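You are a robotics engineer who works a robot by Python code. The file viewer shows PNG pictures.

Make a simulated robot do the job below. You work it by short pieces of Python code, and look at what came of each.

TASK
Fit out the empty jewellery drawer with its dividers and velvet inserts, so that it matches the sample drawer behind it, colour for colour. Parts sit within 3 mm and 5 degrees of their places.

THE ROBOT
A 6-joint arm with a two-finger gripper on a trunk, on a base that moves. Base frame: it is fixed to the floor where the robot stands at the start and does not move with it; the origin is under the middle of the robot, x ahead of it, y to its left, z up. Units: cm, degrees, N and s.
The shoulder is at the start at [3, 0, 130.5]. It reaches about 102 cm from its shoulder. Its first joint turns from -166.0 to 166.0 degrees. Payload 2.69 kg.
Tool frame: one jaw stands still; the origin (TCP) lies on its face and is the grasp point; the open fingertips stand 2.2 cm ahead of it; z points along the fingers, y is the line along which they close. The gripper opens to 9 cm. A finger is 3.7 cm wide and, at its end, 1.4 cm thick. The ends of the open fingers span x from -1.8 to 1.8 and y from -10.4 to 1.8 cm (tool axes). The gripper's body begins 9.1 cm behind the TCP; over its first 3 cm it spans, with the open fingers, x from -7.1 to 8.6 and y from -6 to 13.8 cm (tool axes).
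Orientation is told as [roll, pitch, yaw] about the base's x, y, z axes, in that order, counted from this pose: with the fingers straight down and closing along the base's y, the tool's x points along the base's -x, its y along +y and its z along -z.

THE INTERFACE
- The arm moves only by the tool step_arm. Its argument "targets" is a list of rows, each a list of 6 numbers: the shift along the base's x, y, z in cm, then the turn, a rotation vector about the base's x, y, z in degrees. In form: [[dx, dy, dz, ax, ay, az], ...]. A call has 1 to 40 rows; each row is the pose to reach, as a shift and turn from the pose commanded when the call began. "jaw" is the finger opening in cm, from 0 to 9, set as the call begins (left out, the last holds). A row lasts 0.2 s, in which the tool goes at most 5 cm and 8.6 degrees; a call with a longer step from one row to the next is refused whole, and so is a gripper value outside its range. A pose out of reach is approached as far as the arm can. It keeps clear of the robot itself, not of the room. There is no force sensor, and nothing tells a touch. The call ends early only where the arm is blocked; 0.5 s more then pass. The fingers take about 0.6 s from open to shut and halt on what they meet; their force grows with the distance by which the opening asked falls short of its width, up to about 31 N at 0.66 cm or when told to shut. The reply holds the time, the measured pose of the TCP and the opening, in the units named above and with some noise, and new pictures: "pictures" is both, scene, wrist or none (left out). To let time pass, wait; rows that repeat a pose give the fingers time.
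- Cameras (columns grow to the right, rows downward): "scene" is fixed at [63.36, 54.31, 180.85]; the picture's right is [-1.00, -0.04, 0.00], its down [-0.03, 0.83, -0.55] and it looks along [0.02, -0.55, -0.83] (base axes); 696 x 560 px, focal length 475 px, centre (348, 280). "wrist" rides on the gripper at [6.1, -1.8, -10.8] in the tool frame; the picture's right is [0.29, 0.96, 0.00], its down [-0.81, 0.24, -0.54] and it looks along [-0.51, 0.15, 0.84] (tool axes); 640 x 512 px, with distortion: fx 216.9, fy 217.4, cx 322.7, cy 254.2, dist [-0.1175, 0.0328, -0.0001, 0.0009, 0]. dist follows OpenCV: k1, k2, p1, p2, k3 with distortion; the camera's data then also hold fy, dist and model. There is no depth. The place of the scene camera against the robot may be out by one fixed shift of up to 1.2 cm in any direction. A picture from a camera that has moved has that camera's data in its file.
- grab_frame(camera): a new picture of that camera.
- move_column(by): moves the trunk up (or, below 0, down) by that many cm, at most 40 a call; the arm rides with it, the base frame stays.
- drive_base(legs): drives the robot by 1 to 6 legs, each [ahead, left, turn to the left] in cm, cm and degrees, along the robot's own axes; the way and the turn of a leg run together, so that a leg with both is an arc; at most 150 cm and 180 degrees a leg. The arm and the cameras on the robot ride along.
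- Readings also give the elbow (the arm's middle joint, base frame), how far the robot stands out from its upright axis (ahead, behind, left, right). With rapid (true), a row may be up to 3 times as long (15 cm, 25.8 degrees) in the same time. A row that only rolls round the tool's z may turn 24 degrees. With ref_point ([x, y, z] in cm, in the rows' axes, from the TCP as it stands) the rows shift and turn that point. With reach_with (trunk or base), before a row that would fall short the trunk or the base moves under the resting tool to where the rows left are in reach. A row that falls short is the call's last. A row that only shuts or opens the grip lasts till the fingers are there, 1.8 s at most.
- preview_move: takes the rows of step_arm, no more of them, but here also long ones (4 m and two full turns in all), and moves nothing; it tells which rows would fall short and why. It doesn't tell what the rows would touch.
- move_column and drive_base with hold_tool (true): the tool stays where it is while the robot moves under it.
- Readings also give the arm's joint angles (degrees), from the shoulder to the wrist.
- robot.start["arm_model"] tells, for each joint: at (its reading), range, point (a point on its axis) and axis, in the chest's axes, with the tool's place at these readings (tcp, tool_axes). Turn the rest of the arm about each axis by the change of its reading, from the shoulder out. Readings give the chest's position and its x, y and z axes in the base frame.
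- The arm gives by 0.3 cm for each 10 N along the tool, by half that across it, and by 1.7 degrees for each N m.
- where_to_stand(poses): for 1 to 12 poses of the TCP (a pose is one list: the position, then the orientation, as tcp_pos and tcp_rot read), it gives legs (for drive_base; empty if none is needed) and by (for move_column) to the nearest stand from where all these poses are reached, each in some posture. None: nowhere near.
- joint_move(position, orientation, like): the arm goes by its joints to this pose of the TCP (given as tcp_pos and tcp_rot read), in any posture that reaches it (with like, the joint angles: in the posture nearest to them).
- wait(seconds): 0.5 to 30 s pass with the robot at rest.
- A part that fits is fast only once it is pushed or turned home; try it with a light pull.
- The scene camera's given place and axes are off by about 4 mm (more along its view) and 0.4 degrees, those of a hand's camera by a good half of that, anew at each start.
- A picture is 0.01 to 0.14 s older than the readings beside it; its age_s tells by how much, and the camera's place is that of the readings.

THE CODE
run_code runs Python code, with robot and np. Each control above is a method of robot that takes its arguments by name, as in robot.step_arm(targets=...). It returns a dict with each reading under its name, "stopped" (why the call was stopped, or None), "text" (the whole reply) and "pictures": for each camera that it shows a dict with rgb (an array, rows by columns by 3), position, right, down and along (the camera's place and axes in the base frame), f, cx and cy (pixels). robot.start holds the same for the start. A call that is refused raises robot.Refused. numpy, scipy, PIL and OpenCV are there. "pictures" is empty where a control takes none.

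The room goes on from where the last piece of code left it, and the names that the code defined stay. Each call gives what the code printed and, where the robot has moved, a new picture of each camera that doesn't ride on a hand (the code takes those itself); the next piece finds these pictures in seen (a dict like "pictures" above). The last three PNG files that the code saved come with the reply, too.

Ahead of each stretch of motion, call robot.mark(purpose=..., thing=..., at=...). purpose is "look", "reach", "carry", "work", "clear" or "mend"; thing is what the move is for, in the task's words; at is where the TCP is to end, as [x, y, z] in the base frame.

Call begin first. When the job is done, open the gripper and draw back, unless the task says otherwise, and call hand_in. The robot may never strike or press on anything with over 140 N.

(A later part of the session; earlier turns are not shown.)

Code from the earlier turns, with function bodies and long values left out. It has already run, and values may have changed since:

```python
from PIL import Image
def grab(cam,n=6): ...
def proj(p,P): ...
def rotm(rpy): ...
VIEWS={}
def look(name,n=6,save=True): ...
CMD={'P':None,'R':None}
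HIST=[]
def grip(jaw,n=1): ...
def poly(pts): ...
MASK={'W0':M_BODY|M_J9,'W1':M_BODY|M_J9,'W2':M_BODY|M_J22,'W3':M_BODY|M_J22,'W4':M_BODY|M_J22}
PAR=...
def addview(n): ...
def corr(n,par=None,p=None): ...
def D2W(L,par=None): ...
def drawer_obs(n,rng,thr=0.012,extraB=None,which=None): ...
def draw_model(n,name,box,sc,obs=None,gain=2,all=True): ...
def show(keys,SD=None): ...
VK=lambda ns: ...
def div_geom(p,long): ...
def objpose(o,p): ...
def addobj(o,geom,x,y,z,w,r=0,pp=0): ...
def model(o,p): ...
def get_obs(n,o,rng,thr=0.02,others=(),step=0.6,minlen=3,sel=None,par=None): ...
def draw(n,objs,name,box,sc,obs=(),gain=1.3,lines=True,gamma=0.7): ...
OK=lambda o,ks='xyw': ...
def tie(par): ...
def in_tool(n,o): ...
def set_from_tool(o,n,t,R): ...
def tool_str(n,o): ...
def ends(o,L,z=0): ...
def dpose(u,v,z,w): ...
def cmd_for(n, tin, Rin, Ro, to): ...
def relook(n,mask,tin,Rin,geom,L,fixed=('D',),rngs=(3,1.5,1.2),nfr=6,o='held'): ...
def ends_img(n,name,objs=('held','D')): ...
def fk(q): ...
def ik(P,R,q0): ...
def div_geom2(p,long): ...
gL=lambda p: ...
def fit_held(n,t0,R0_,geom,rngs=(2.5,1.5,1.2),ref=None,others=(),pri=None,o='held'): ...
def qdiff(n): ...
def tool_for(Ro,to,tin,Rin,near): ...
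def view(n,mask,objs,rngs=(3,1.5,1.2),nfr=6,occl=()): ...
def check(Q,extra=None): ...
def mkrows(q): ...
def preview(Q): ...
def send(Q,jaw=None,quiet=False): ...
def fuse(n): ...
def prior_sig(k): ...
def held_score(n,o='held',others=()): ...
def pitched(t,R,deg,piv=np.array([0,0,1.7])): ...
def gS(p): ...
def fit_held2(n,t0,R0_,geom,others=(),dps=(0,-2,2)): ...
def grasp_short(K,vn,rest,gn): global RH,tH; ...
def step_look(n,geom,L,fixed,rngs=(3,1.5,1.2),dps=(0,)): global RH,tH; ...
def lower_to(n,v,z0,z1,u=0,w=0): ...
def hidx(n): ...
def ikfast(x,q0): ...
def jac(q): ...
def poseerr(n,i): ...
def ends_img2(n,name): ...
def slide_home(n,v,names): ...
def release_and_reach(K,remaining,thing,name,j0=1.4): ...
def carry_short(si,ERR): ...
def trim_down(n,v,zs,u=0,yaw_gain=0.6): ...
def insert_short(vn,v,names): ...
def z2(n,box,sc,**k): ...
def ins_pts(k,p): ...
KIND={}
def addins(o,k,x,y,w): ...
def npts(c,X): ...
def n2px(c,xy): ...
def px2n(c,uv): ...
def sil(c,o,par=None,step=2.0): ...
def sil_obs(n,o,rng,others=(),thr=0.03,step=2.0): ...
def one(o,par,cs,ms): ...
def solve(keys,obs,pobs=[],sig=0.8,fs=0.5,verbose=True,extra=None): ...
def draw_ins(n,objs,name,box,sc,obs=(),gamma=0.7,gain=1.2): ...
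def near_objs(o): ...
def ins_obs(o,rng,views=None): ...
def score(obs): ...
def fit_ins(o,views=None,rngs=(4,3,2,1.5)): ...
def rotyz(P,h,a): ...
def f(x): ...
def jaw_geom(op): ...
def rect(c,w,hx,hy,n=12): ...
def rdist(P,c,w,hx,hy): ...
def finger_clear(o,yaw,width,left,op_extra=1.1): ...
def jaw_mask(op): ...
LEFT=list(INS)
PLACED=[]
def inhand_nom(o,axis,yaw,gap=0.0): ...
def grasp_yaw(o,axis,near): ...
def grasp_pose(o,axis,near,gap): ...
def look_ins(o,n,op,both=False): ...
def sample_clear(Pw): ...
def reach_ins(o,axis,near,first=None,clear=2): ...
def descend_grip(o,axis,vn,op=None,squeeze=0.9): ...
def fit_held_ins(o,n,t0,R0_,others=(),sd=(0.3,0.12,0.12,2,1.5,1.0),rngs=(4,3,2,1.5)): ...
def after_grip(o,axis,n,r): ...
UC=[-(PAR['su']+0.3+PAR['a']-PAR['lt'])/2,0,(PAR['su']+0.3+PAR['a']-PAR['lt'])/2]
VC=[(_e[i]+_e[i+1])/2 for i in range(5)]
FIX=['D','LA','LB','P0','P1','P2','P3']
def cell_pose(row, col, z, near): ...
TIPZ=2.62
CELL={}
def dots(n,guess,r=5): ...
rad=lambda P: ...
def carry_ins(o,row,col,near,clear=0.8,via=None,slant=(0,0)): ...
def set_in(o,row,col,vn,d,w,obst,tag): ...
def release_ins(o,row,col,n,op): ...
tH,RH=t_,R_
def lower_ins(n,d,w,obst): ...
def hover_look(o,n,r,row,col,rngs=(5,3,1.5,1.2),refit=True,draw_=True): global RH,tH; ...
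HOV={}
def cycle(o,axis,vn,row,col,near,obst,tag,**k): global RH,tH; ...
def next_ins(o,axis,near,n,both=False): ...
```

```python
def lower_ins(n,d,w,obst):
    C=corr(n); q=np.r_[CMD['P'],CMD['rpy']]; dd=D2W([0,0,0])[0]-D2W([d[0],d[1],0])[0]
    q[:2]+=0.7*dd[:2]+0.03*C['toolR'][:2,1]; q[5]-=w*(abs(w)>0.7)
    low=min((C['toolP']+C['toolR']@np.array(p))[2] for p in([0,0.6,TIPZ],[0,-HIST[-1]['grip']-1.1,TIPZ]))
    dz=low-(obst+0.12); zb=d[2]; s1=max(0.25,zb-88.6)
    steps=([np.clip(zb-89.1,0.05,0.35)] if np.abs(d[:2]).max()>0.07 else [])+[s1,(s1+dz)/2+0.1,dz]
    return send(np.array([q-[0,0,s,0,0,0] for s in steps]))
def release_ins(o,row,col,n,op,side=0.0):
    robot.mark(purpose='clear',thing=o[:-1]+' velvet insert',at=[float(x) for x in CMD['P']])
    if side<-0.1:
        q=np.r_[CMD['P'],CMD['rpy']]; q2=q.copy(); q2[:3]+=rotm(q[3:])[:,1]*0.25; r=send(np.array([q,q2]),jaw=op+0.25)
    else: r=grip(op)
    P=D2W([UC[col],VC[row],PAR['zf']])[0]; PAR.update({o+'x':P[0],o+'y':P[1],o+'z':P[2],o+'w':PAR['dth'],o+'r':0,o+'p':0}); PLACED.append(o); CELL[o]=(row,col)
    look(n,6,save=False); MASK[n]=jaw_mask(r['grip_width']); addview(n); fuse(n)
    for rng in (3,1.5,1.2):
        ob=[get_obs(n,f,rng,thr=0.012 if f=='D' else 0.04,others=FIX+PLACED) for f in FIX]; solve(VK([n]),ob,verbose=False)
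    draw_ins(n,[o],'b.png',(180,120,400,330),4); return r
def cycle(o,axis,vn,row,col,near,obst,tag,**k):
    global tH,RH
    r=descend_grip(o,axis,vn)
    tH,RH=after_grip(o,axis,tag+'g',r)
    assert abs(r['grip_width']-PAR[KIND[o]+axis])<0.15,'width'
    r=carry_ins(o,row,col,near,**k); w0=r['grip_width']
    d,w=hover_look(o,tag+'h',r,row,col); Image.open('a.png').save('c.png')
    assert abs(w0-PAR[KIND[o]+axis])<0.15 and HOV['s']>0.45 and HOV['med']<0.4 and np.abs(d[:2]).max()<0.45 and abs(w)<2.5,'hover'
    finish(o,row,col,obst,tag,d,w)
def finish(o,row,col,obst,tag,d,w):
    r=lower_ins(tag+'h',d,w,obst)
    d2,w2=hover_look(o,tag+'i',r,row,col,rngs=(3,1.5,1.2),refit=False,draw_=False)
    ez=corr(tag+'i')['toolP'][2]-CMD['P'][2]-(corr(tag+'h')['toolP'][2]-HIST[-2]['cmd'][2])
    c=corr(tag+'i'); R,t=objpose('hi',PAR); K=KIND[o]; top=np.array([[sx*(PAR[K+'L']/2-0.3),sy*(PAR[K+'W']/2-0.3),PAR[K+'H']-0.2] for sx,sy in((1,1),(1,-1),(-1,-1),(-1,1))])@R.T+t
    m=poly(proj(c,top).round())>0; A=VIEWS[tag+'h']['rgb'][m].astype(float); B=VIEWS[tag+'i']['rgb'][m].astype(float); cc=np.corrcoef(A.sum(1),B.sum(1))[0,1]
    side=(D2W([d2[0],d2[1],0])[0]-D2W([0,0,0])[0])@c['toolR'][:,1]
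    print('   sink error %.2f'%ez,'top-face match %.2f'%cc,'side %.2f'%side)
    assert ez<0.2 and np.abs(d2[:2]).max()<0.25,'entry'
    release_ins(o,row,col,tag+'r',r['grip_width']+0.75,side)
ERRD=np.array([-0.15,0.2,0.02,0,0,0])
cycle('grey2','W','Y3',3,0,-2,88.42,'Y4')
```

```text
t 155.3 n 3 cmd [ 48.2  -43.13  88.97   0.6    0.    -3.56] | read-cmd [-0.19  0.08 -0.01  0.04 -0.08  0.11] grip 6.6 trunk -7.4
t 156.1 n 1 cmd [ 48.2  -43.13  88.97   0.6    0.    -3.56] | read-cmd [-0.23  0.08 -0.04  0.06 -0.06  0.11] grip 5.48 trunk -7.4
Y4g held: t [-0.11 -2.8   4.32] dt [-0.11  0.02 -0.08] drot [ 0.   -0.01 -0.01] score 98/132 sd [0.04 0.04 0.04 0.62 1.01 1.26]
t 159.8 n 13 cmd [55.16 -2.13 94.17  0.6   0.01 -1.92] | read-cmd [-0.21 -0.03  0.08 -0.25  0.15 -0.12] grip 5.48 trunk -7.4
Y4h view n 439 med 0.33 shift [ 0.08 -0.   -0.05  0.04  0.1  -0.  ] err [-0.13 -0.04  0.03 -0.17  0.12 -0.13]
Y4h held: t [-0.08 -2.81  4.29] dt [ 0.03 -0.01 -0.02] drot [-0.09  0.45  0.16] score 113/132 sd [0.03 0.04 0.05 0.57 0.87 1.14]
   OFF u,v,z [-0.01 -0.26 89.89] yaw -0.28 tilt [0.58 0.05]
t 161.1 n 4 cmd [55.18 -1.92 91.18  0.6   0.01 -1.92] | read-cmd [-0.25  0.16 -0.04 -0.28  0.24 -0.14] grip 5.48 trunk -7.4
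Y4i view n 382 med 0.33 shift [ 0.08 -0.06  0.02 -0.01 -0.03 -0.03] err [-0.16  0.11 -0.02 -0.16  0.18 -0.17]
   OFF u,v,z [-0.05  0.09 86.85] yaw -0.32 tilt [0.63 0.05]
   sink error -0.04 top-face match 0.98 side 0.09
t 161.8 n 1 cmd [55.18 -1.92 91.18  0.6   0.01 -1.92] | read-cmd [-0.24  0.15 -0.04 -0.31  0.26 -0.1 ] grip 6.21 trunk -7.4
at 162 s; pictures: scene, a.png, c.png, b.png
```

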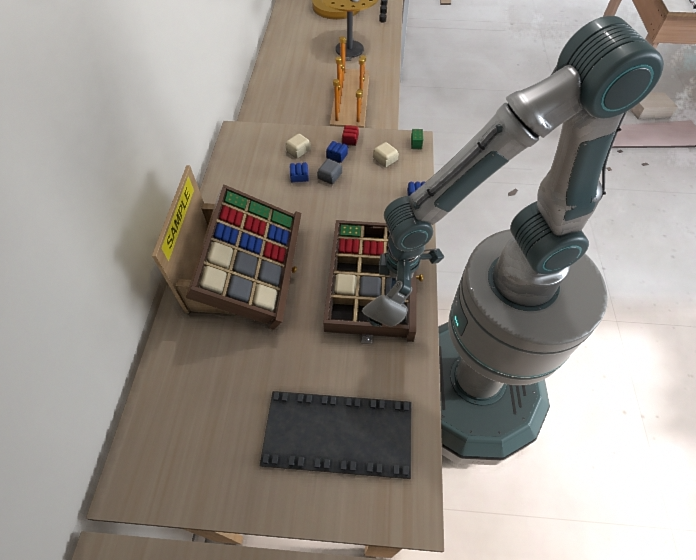

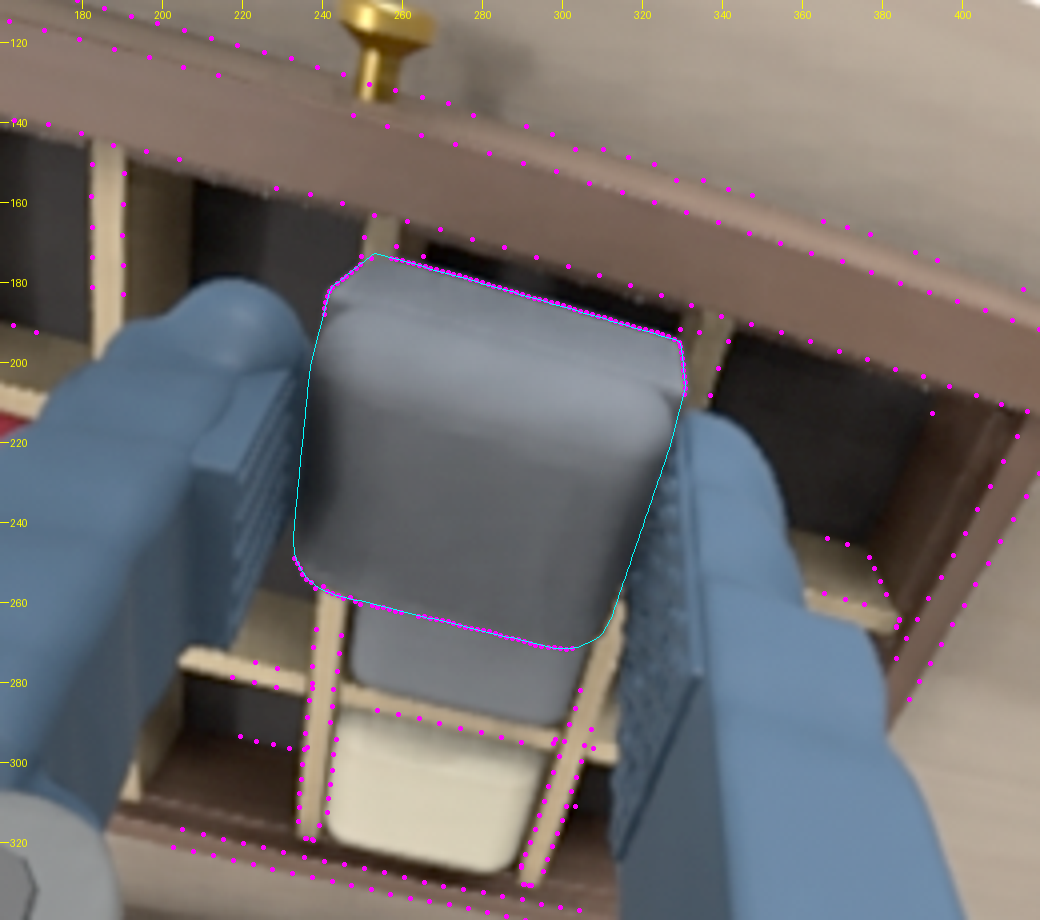

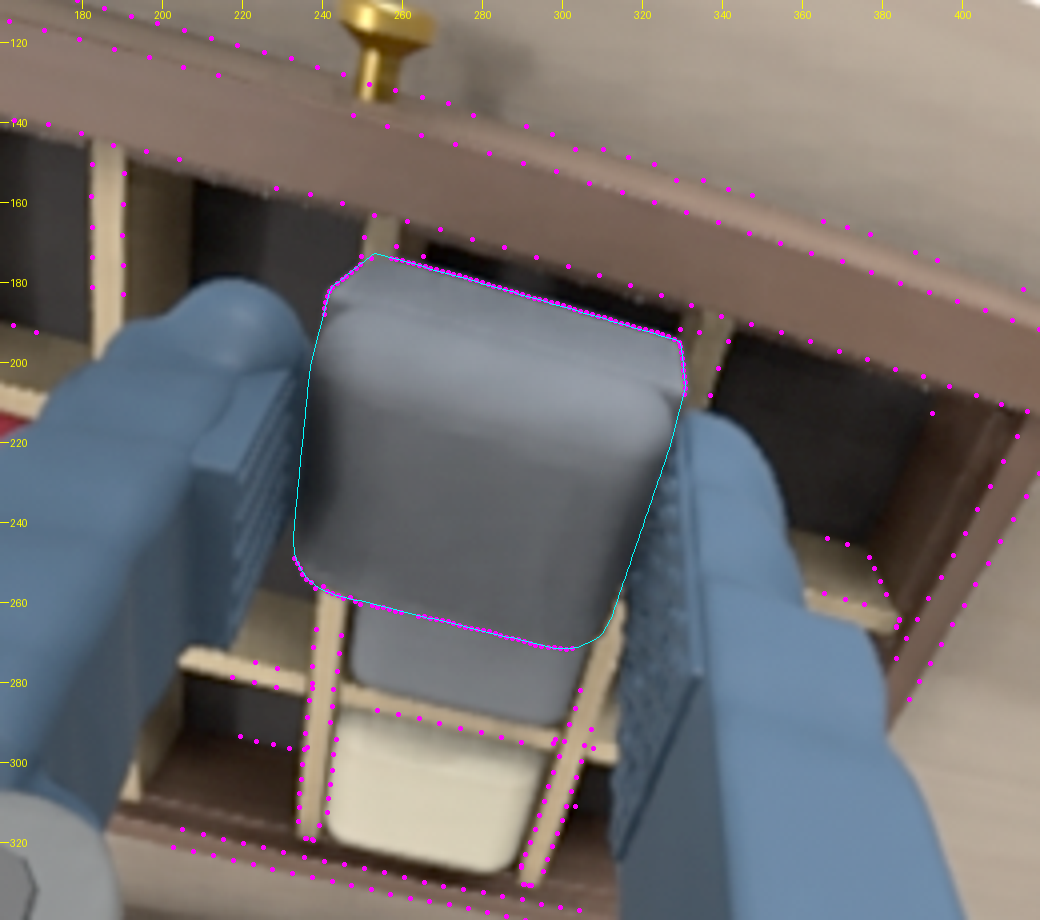

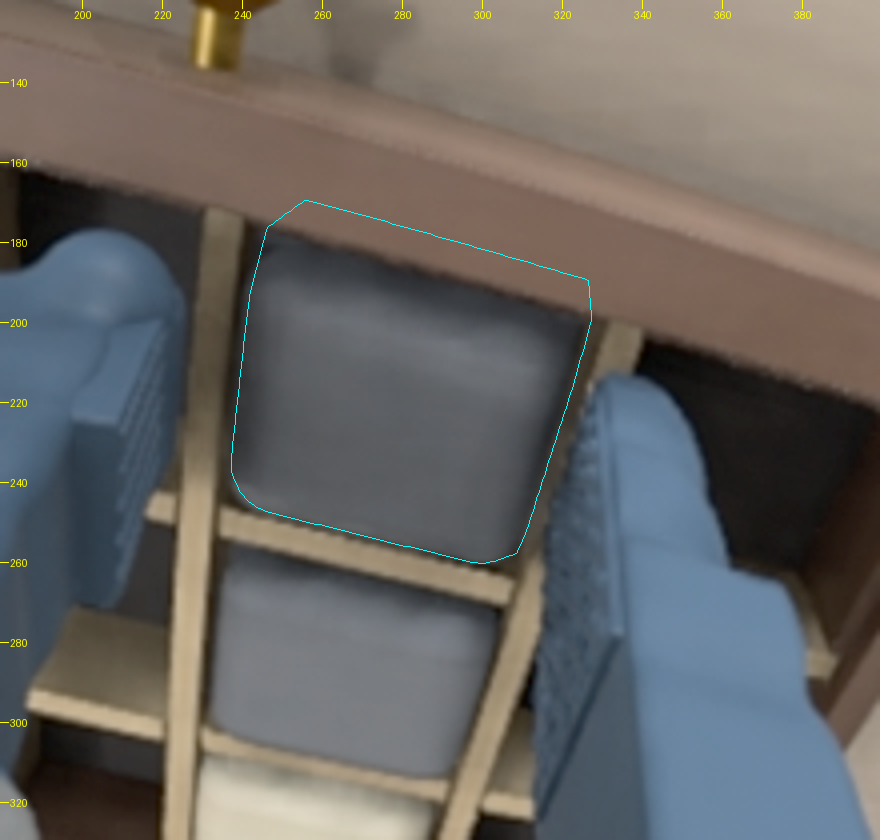

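```python
next_ins('blue3','L',-90,'B1')
```

```text
t 165.7 n 14 cmd [ 51.6  -37.52  92.9    0.6   -0.1  -86.62] | read-cmd [-0.32  0.09 -0.16  0.11 -0.04  0.17] grip 6.0 trunk -7.4
blue3 was [ 48.7  -37.51   3.38] [(111, [48.63, -37.46, 2.0]), (110, [48.63, -37.45, 2.03]), (106, [48.64, -37.45, 3.46])] of 160
   finger room [(3.1, 'green2'), (3.4, 'green2')]
at 166 s; pictures: scene, a.png
```

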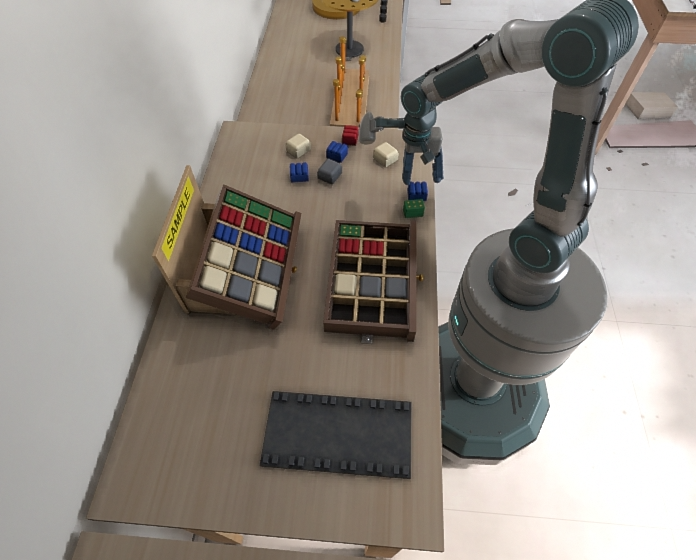

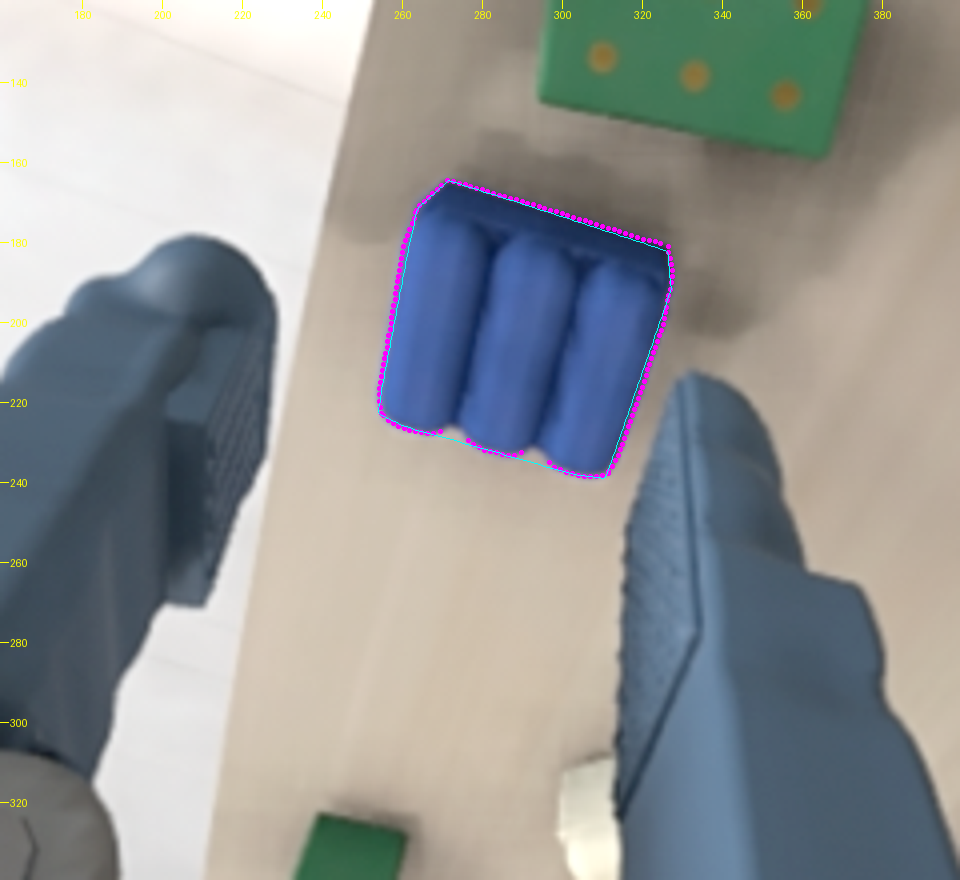

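```python
cycle('blue3','L','B1',2,1,-92,88.42,'B2')
next_ins('green1','W',-90,'G6')
```

```text
t 166.6 n 3 cmd [ 51.58 -37.45  88.83   0.6    0.   -88.17] | read-cmd [-0.25  0.06  0.03 -0.02  0.06 -0.11] grip 6.0 trunk -7.4
t 167.4 n 1 cmd [ 51.58 -37.45  88.83   0.6    0.   -88.17] | read-cmd [-0.11  0.11  0.05 -0.14  0.02 -0.06] grip 4.86 trunk -7.4
B2g held: t [ 0.16 -2.5   4.26] dt [ 0.16  0.02 -0.09] drot [-0.01  0.75 -0.01] score 88/113 sd [0.04 0.02 0.06 0.9  1.18 1.42]
t 170.4 n 11 cmd [ 63.29 -11.15  93.72   0.59  -0.75 -91.93] | read-cmd [-0.31  0.13 -0.01  0.12  0.04 -0.02] grip 4.86 trunk -7.4
B2h view n 508 med 0.30 shift [ 0.05 -0.11 -0.03  0.15  0.03  0.09] err [-0.25  0.02 -0.04  0.2   0.07  0.06]
B2h held: t [ 0.2  -2.48  4.2 ] dt [ 0.04  0.02 -0.06] drot [-0.03  0.63  0.07] score 85/115 sd [0.04 0.03 0.05 0.65 1.07 1.09]
   OFF u,v,z [-0.07 -0.14 89.44] yaw 0.01 tilt [-0.26 -0.7 ]
t 171.6 n 4 cmd [ 63.37 -11.05  91.28   0.59  -0.75 -91.93] | read-cmd [-0.14  0.21 -0.09  0.03  0.14  0.1 ] grip 4.86 trunk -7.4
B2i view n 440 med 0.26 shift [ 0.02 -0.14 -0.    0.07  0.09 -0.02] err [-0.13  0.07 -0.09  0.07  0.1   0.08]
   OFF u,v,z [ 0.13  0.01 86.96] yaw 0.02 tilt [-0.12 -0.73]
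   sink error -0.05 top-face match 0.95 side 0.13
t 172.4 n 1 cmd [ 63.37 -11.05  91.28   0.59  -0.75 -91.93] | read-cmd [-0.16  0.2  -0.08  0.02  0.14  0.09] grip 5.61 trunk -7.4
t 176.3 n 14 cmd [ 50.15 -58.79  92.9    0.6   -0.1  -89.75] | read-cmd [-0.27  0.1  -0.08  0.14  0.23  0.04] grip 4.21 trunk -7.4
green1 was [ 48.14 -58.62  90.25] [(134, [48.16, -58.4, 89.31]), (133, [48.16, -58.4, 89.49]), (116, [48.15, -58.4, 90.3])] of 144
   finger room [(4.7, 'cream2'), (9.0, 'cream2')]
at 176 s; pictures: scene, c.png, b.png, a.png
```

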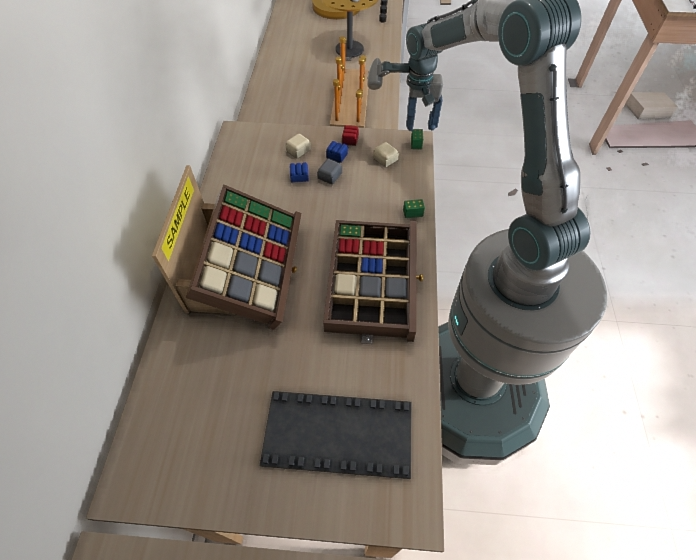

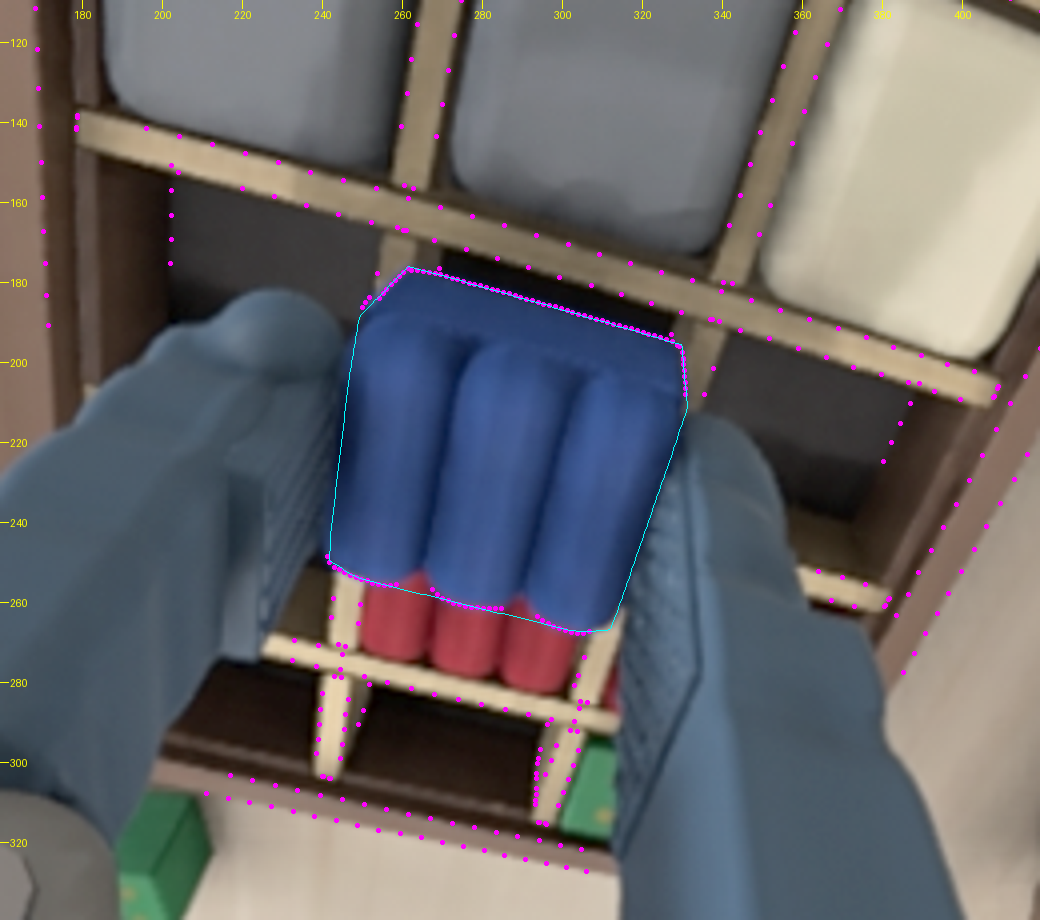

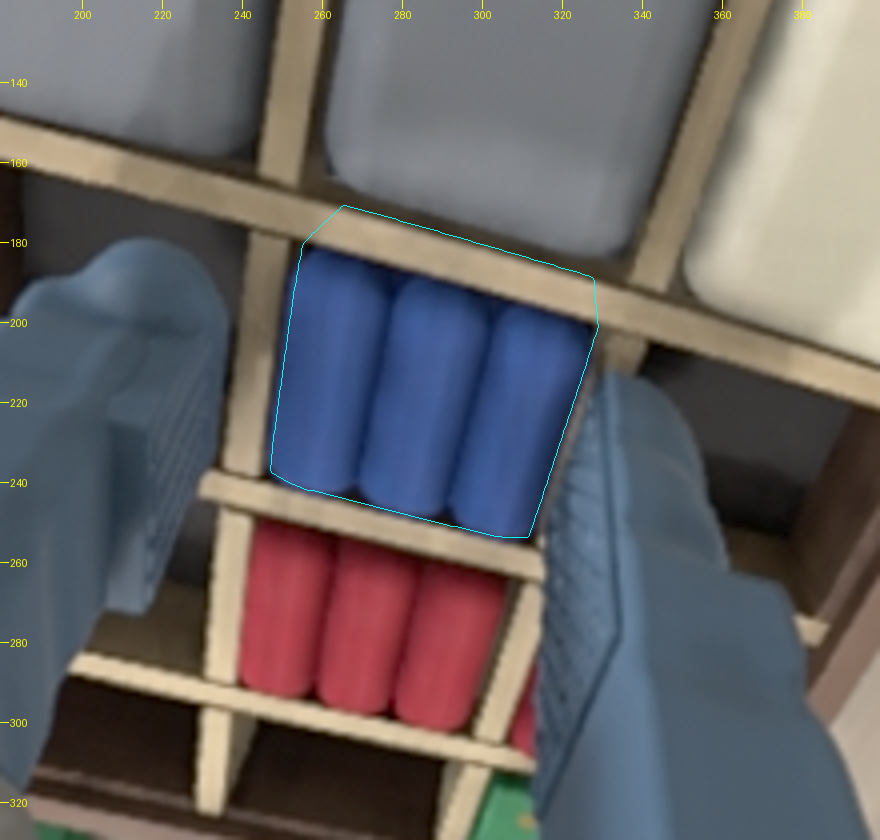

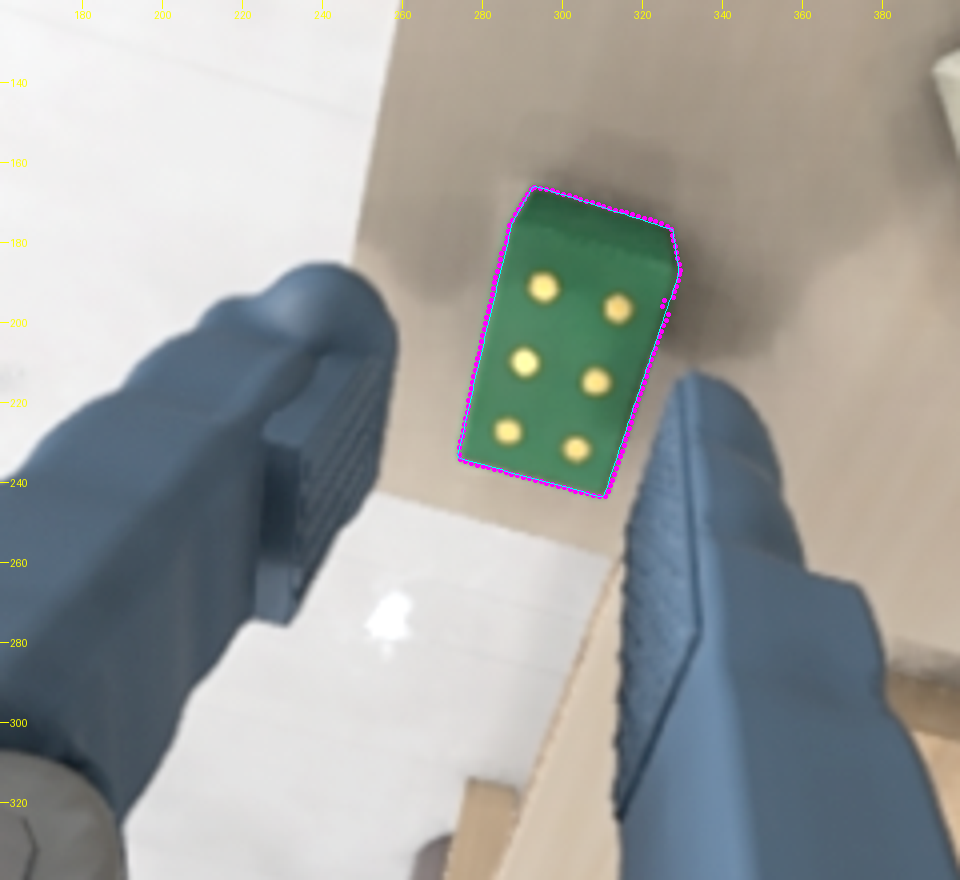

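```python
cycle('green1','W','G6',0,1,-2,89.05,'G7')
next_ins('green2','W',10,'G8')
```

```text
t 177.3 n 3 cmd [ 50.15 -58.53  89.02   0.6    0.   -90.72] | read-cmd [-0.36  0.16 -0.01  0.01  0.14  0.1 ] grip 4.21 trunk -7.4
t 178.0 n 1 cmd [ 50.15 -58.53  89.02   0.6    0.   -90.72] | read-cmd [-0.29  0.12  0.07 -0.06  0.15  0.2 ] grip 3.09 trunk -7.4
G7g held: t [-0.11 -1.59  4.52] dt [-0.11  0.03 -0.04] drot [ 0.09  0.23 -0.36] score 66/87 sd [0.06 0.04 0.07 0.75 0.94 1.4 ]
t 181.9 n 15 cmd [ 60.45 -19.36  93.97   0.69  -0.23  -2.28] | read-cmd [-0.22  0.25  0.07 -0.11  0.24 -0.18] grip 3.09 trunk -7.4
G7h view n 711 med 0.24 shift [ 0.07 -0.01  0.05  0.07  0.03  0.02] err [-0.16  0.24  0.12  0.05  0.19 -0.16]
G7h held: t [-0.03 -1.63  4.42] dt [ 0.08 -0.04 -0.1 ] drot [-0.5   0.52  0.26] score 79/87 sd [0.04 0.04 0.07 0.49 0.73 1.25]
   OFF u,v,z [-0.11  0.01 89.65] yaw -0.41 tilt [ 0.69 -0.58]
t 183.2 n 4 cmd [ 60.52 -19.34  91.73   0.69  -0.23  -2.28] | read-cmd [-0.08  0.2   0.06 -0.2   0.35 -0.09] grip 3.09 trunk -7.4
G7i view n 684 med 0.25 shift [ 0.03  0.05 -0.04  0.1  -0.05 -0.05] err [-0.05  0.25  0.03 -0.01  0.22 -0.14]
   OFF u,v,z [ 0.07  0.04 87.32] yaw -0.39 tilt [ 0.72 -0.52]
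   sink error -0.09 top-face match 1.00 side 0.04
t 183.9 n 1 cmd [ 60.52 -19.34  91.73   0.69  -0.23  -2.28] | read-cmd [-0.09  0.16  0.05 -0.14  0.32 -0.08] grip 3.79 trunk -7.4
t 185.6 n 6 cmd [ 49.69 -29.3   92.9    0.6   -0.1   10.14] | read-cmd [-0.22  0.26  0.22 -0.03  0.22 -0.02] grip 4.19 trunk -7.4
green2 was [ 49.95 -31.02  10.14] [(128, [49.89, -31.04, 10.41]), (124, [49.89, -31.04, 11.43]), (104, [49.89, -31.05, 9.87])] of 141
   finger room [(2.7, 'Dfront'), (8.7, 'Dfront')]
at 186 s; pictures: scene, c.png, b.png, a.png
```

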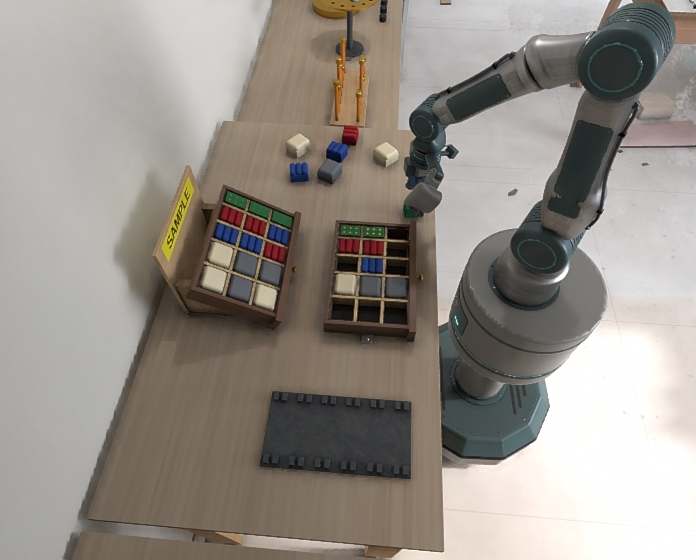

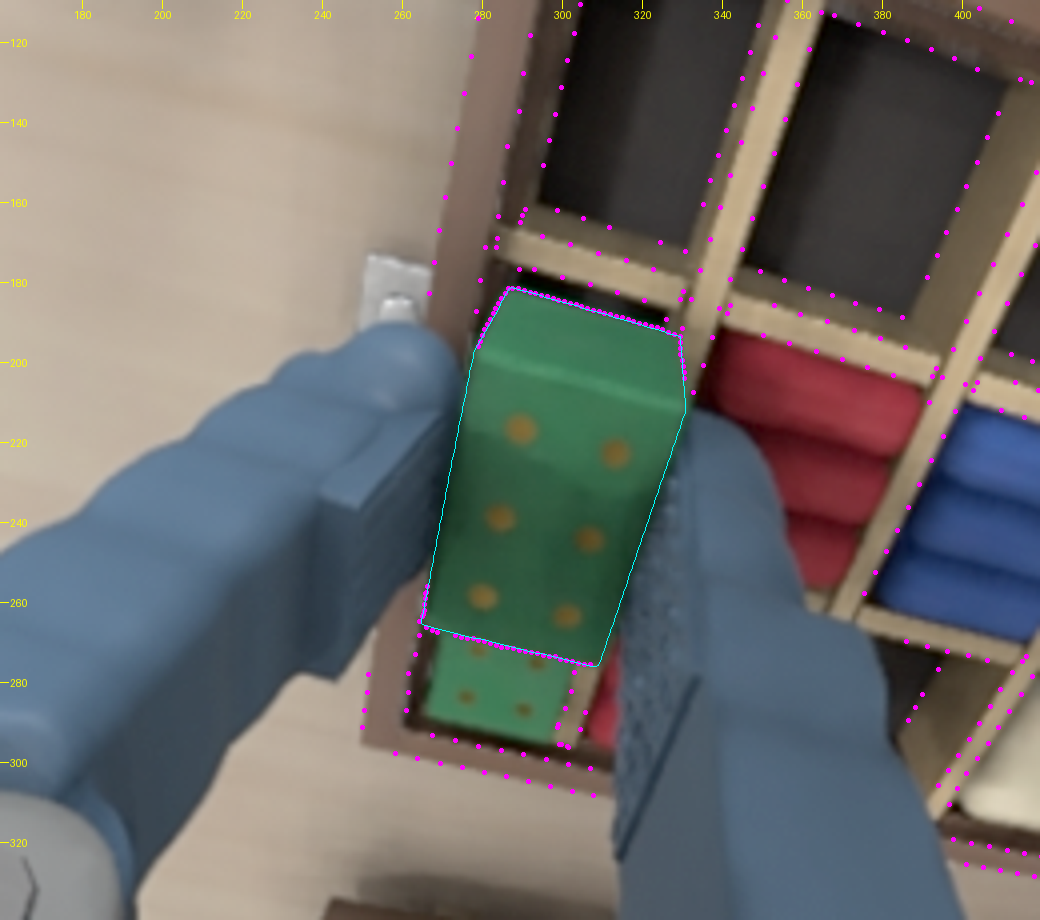

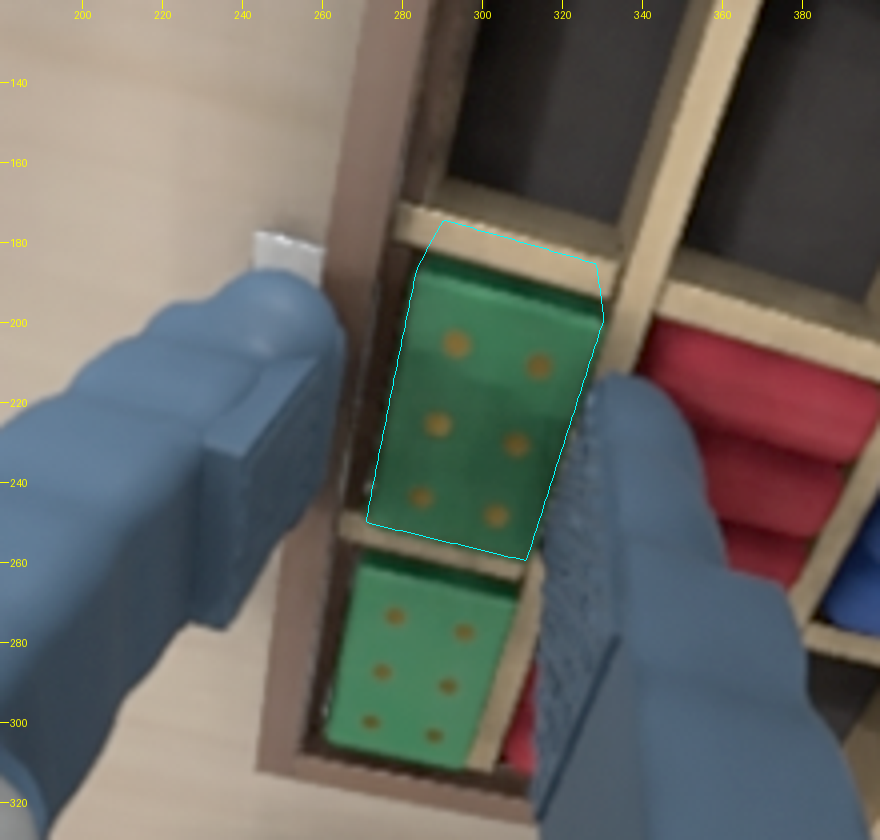

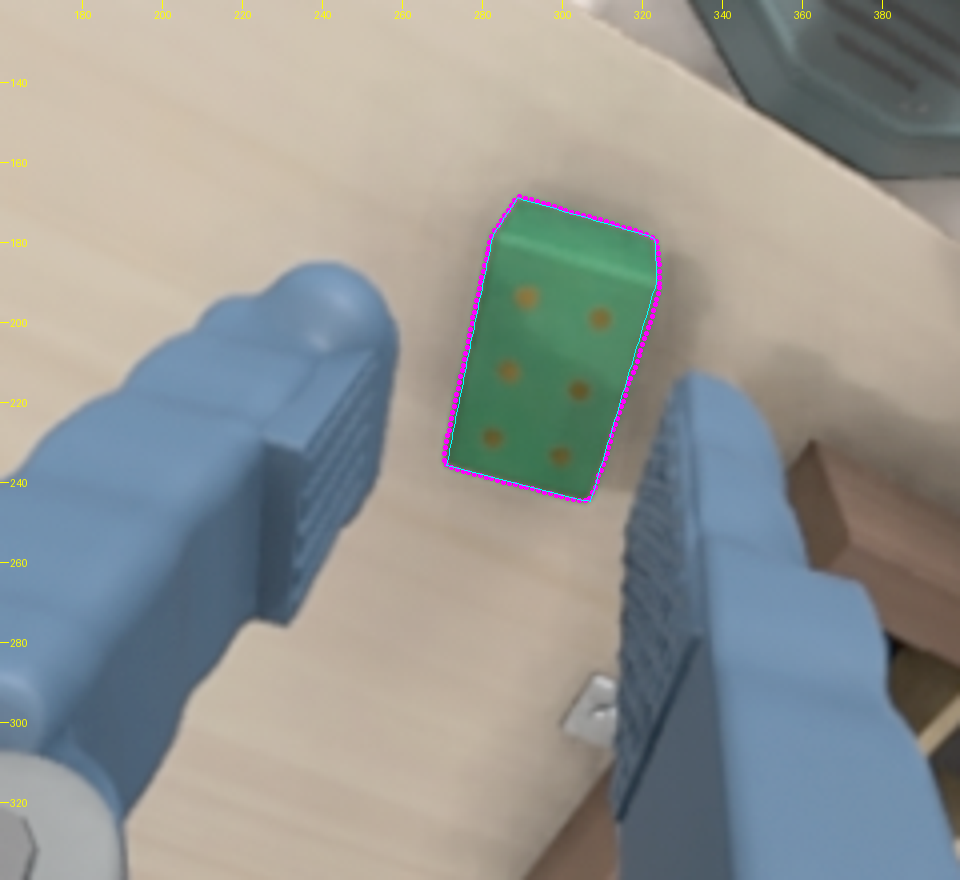

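```python
cycle('green2','W','G8',0,0,-2,89.0,'G9')
```

```text
t 186.6 n 3 cmd [ 49.82 -29.56  88.74   0.6    0.    10.43] | read-cmd [-0.09  0.25  0.12 -0.    0.17  0.13] grip 4.19 trunk -7.4
t 187.4 n 1 cmd [ 49.82 -29.56  88.74   0.6    0.    10.43] | read-cmd [-0.07  0.22  0.12  0.07  0.18  0.13] grip 3.08 trunk -7.4
G9g held: t [ 0.1  -1.63  4.24] dt [ 0.1 -0.  -0.1] drot [ 0.06  0.19 -0.23] score 73/88 sd [0.04 0.04 0.07 0.71 0.66 1.3 ]
t 189.3 n 7 cmd [ 54.79 -19.13  94.09   0.66  -0.19  -2.15] | read-cmd [-0.28  0.22 -0.18 -0.02  0.21  0.01] grip 3.08 trunk -7.4
G9h view n 551 med 0.26 shift [ 0.09 -0.01  0.08  0.04  0.03  0.04] err [-0.2   0.22 -0.1   0.16  0.16  0.05]
G9h held: t [ 0.15 -1.61  4.17] dt [ 0.05  0.02 -0.07] drot [-0.79  0.35  0.32] score 80/90 sd [0.04 0.04 0.07 0.43 0.74 1.25]
   OFF u,v,z [-0.1   0.04 89.8 ] yaw -0.26 tilt [ 0.47 -0.97]
t 190.5 n 4 cmd [ 54.87 -19.14  91.9    0.66  -0.19  -2.15] | read-cmd [-0.28  0.25 -0.07 -0.12  0.22  0.1 ] grip 3.08 trunk -7.4
G9i view n 544 med 0.25 shift [0.05 0.02 0.03 0.09 0.02 0.  ] err [-0.23  0.28 -0.04  0.1   0.18  0.1 ]
   OFF u,v,z [-0.07  0.1  87.68] yaw -0.21 tilt [ 0.5  -0.91]
   sink error 0.07 top-face match 1.00 side 0.10
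t 191.0 n 1 cmd [ 54.87 -19.14  91.9    0.66  -0.19  -2.15] | read-cmd [-0.32  0.23 -0.07 -0.05  0.15  0.1 ] grip 3.84 trunk -7.4
at 191 s; pictures: scene, a.png, c.png, b.png
```

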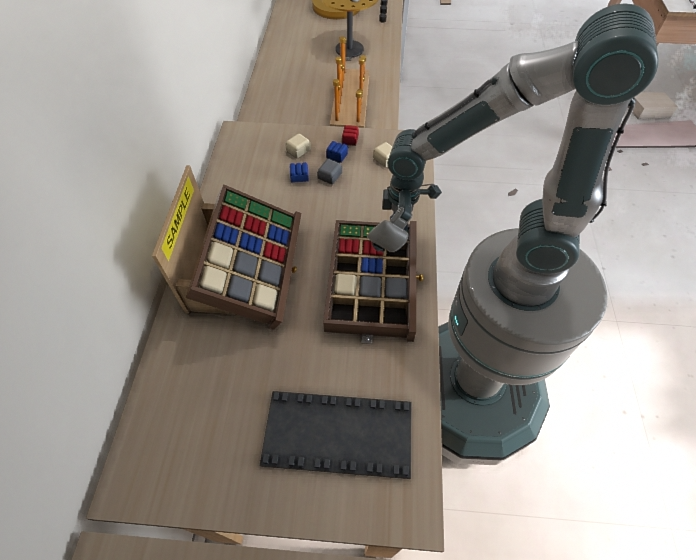

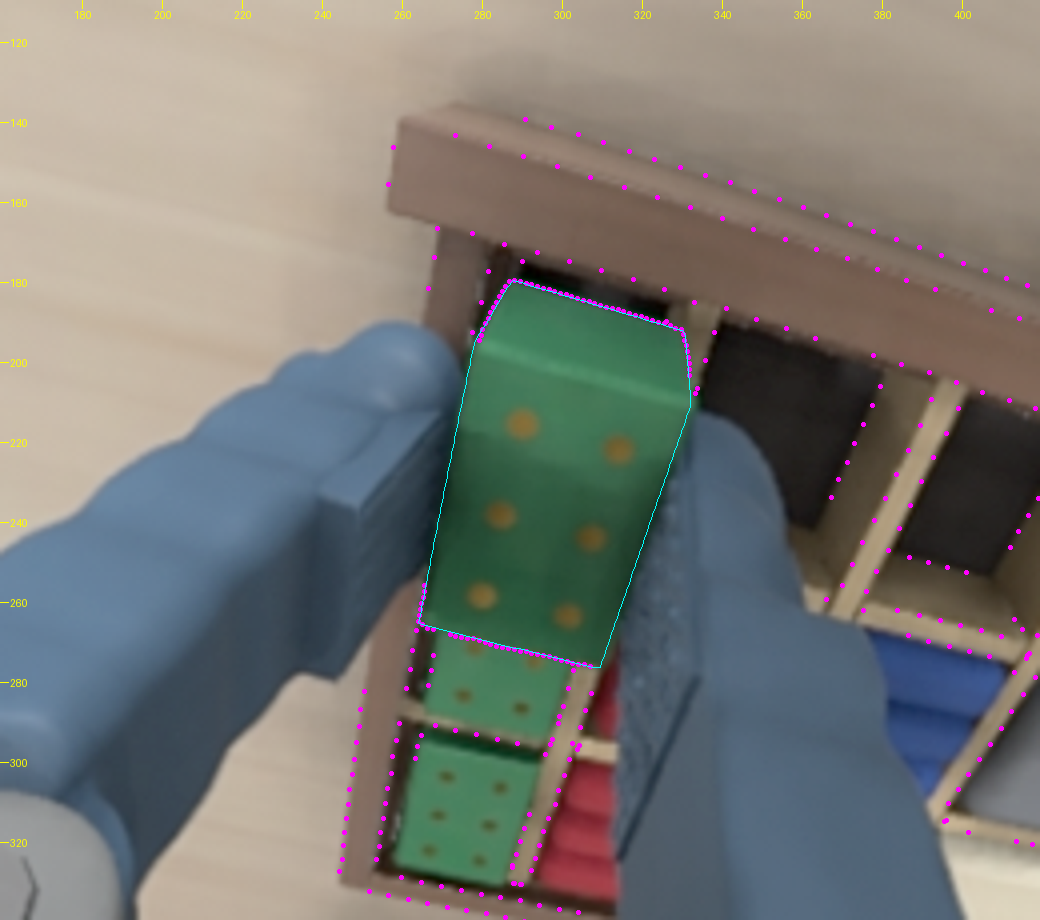

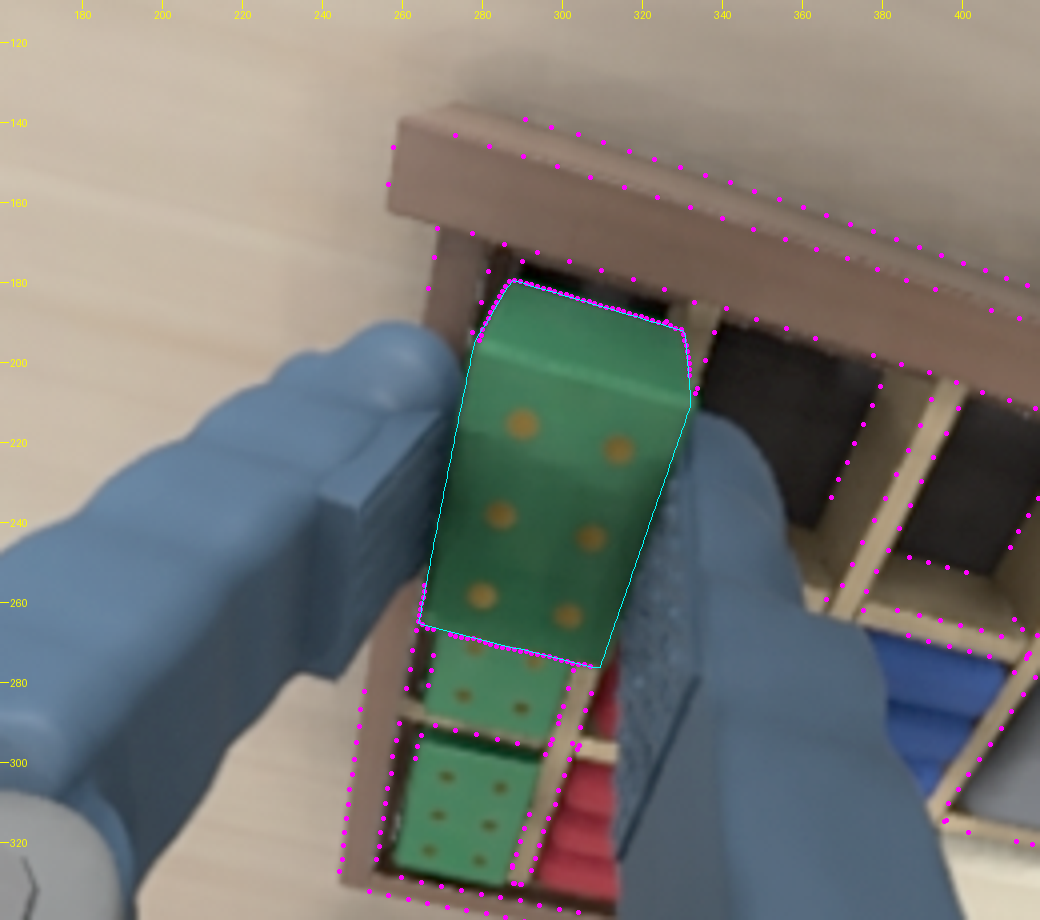

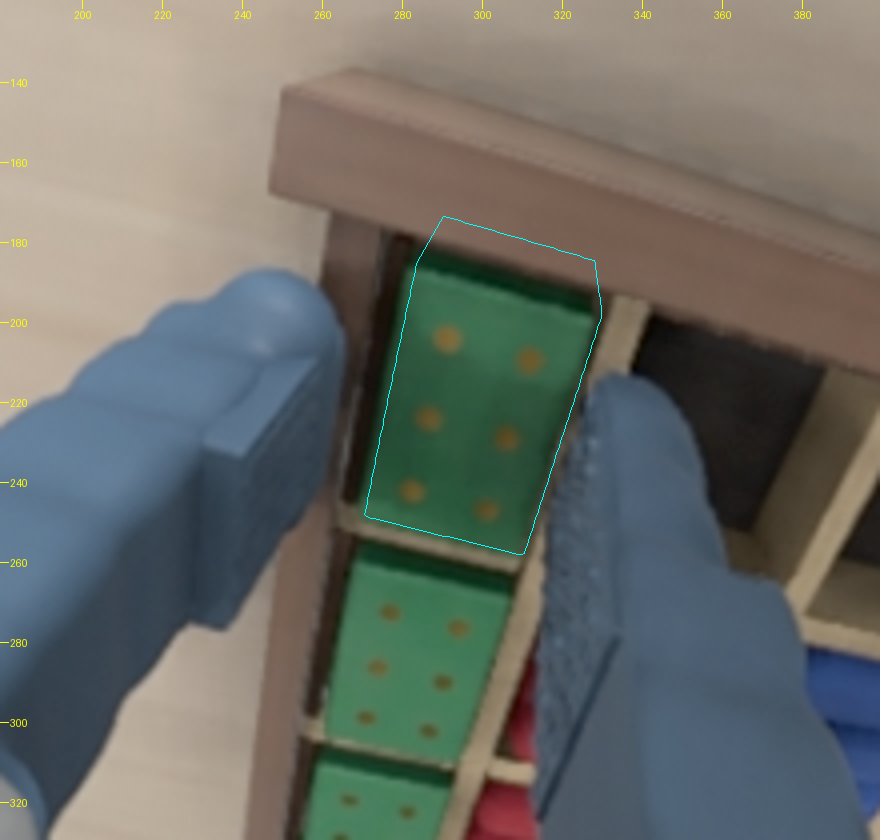

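```python
next_ins('cream2','W',43,'C5',both=True)
import inspect
```

```text
t 194.2 n 10 cmd [ 55.26 -49.72  92.9    0.6   -0.1   43.46] | read-cmd [-0.36  0.2   0.06  0.07 -0.06 -0.09] grip 6.59 trunk -7.4
cream2 was [ 57.33 -51.82  43.46] [(152, [57.5, -51.72, 42.45]), (148, [57.5, -51.72, 43.31]), (146, [57.5, -51.72, 43.19]), (85, [57.07, -51.68, 133.5]), (78, [57.08, -51.68, 134.31]), (65, [57.1, -51.67, 135.83])] of 172
   finger room [(12.7, 'blue1'), (3.8, 'red1')]
at 194 s; pictures: scene, a.png
```

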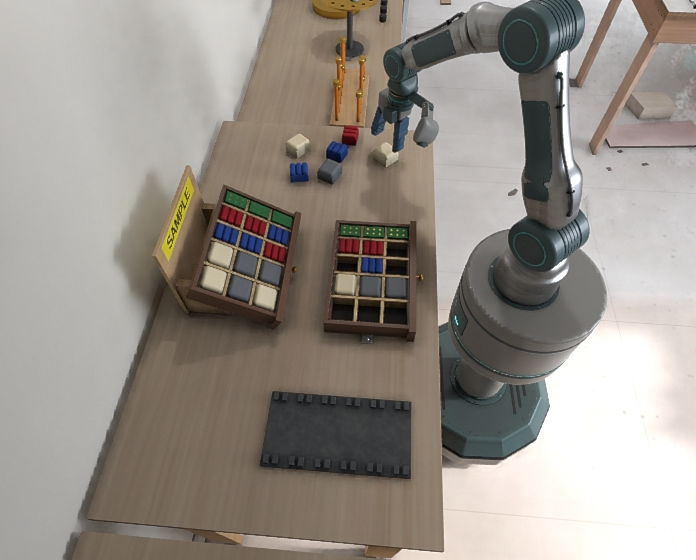

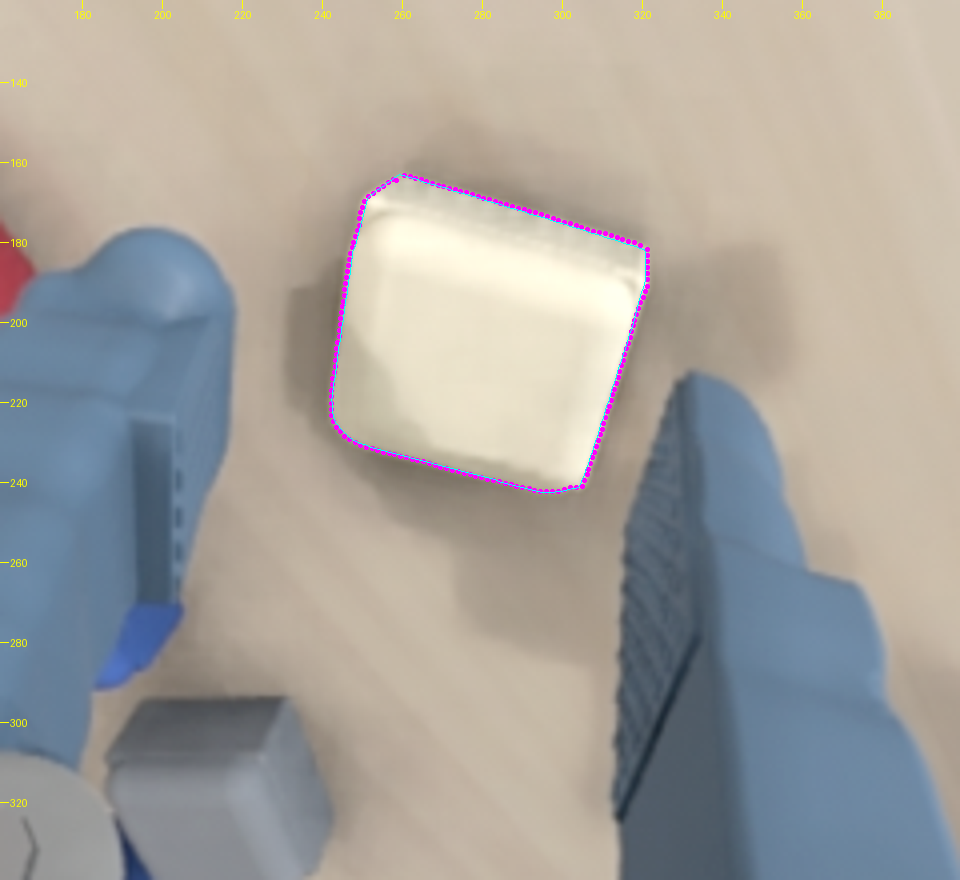

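```python
cycle('cream2','W','C5',4,0,-2,89.1,'C6')
```

```text
t 195.2 n 3 cmd [ 55.85 -49.77  88.85   0.6    0.    42.55] | read-cmd [-0.35  0.2   0.   -0.08  0.18 -0.06] grip 6.59 trunk -7.4
t 195.7 n 1 cmd [ 55.85 -49.77  88.85   0.6    0.    42.55] | read-cmd [-0.37  0.21 -0.04  0.    0.18 -0.06] grip 5.48 trunk -7.4
C6g held: t [ 0.02 -2.79  4.18] dt [ 0.02  0.04 -0.11] drot [-0.27  0.08  0.11] score 111/134 sd [0.05 0.04 0.05 0.54 1.06 1.33]
t 200.0 n 16 cmd [55.49  4.35 94.03  0.33 -0.08 -1.8 ] | read-cmd [-0.35  0.19 -0.05 -0.11  0.24  0.04] grip 5.48 trunk -7.4
C6h view n 389 med 0.28 shift [ 0.08 -0.02  0.01 -0.    0.05  0.12] err [-0.27  0.17 -0.04  0.01  0.15  0.17]
C6h held: t [ 0.06 -2.8   4.08] dt [ 0.04 -0.01 -0.1 ] drot [ 0.28  0.41 -0.12] score 120/133 sd [0.03 0.03 0.05 0.44 0.83 1.24]
   OFF u,v,z [-0.16 -0.04 89.89] yaw 0.29 tilt [0.57 0.25]
t 201.2 n 4 cmd [55.61  4.4  91.92  0.33 -0.08 -1.8 ] | read-cmd [-0.21  0.13 -0.03 -0.19  0.23  0.18] grip 5.48 trunk -7.4
C6i view n 332 med 0.26 shift [ 0.1   0.03 -0.03  0.11  0.02 -0.05] err [-0.11  0.16 -0.06 -0.03  0.2   0.13]
   OFF u,v,z [ 0.11  0.02 87.77] yaw 0.26 tilt [0.62 0.29]
   sink error -0.02 top-face match 1.00 side 0.02
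t 202.2 n 1 cmd [55.61  4.4  91.92  0.33 -0.08 -1.8 ] | read-cmd [-0.11  0.18 -0.01 -0.24  0.06  0.11] grip 6.2 trunk -7.4
at 202 s; pictures: scene, a.png, c.png, b.png
```

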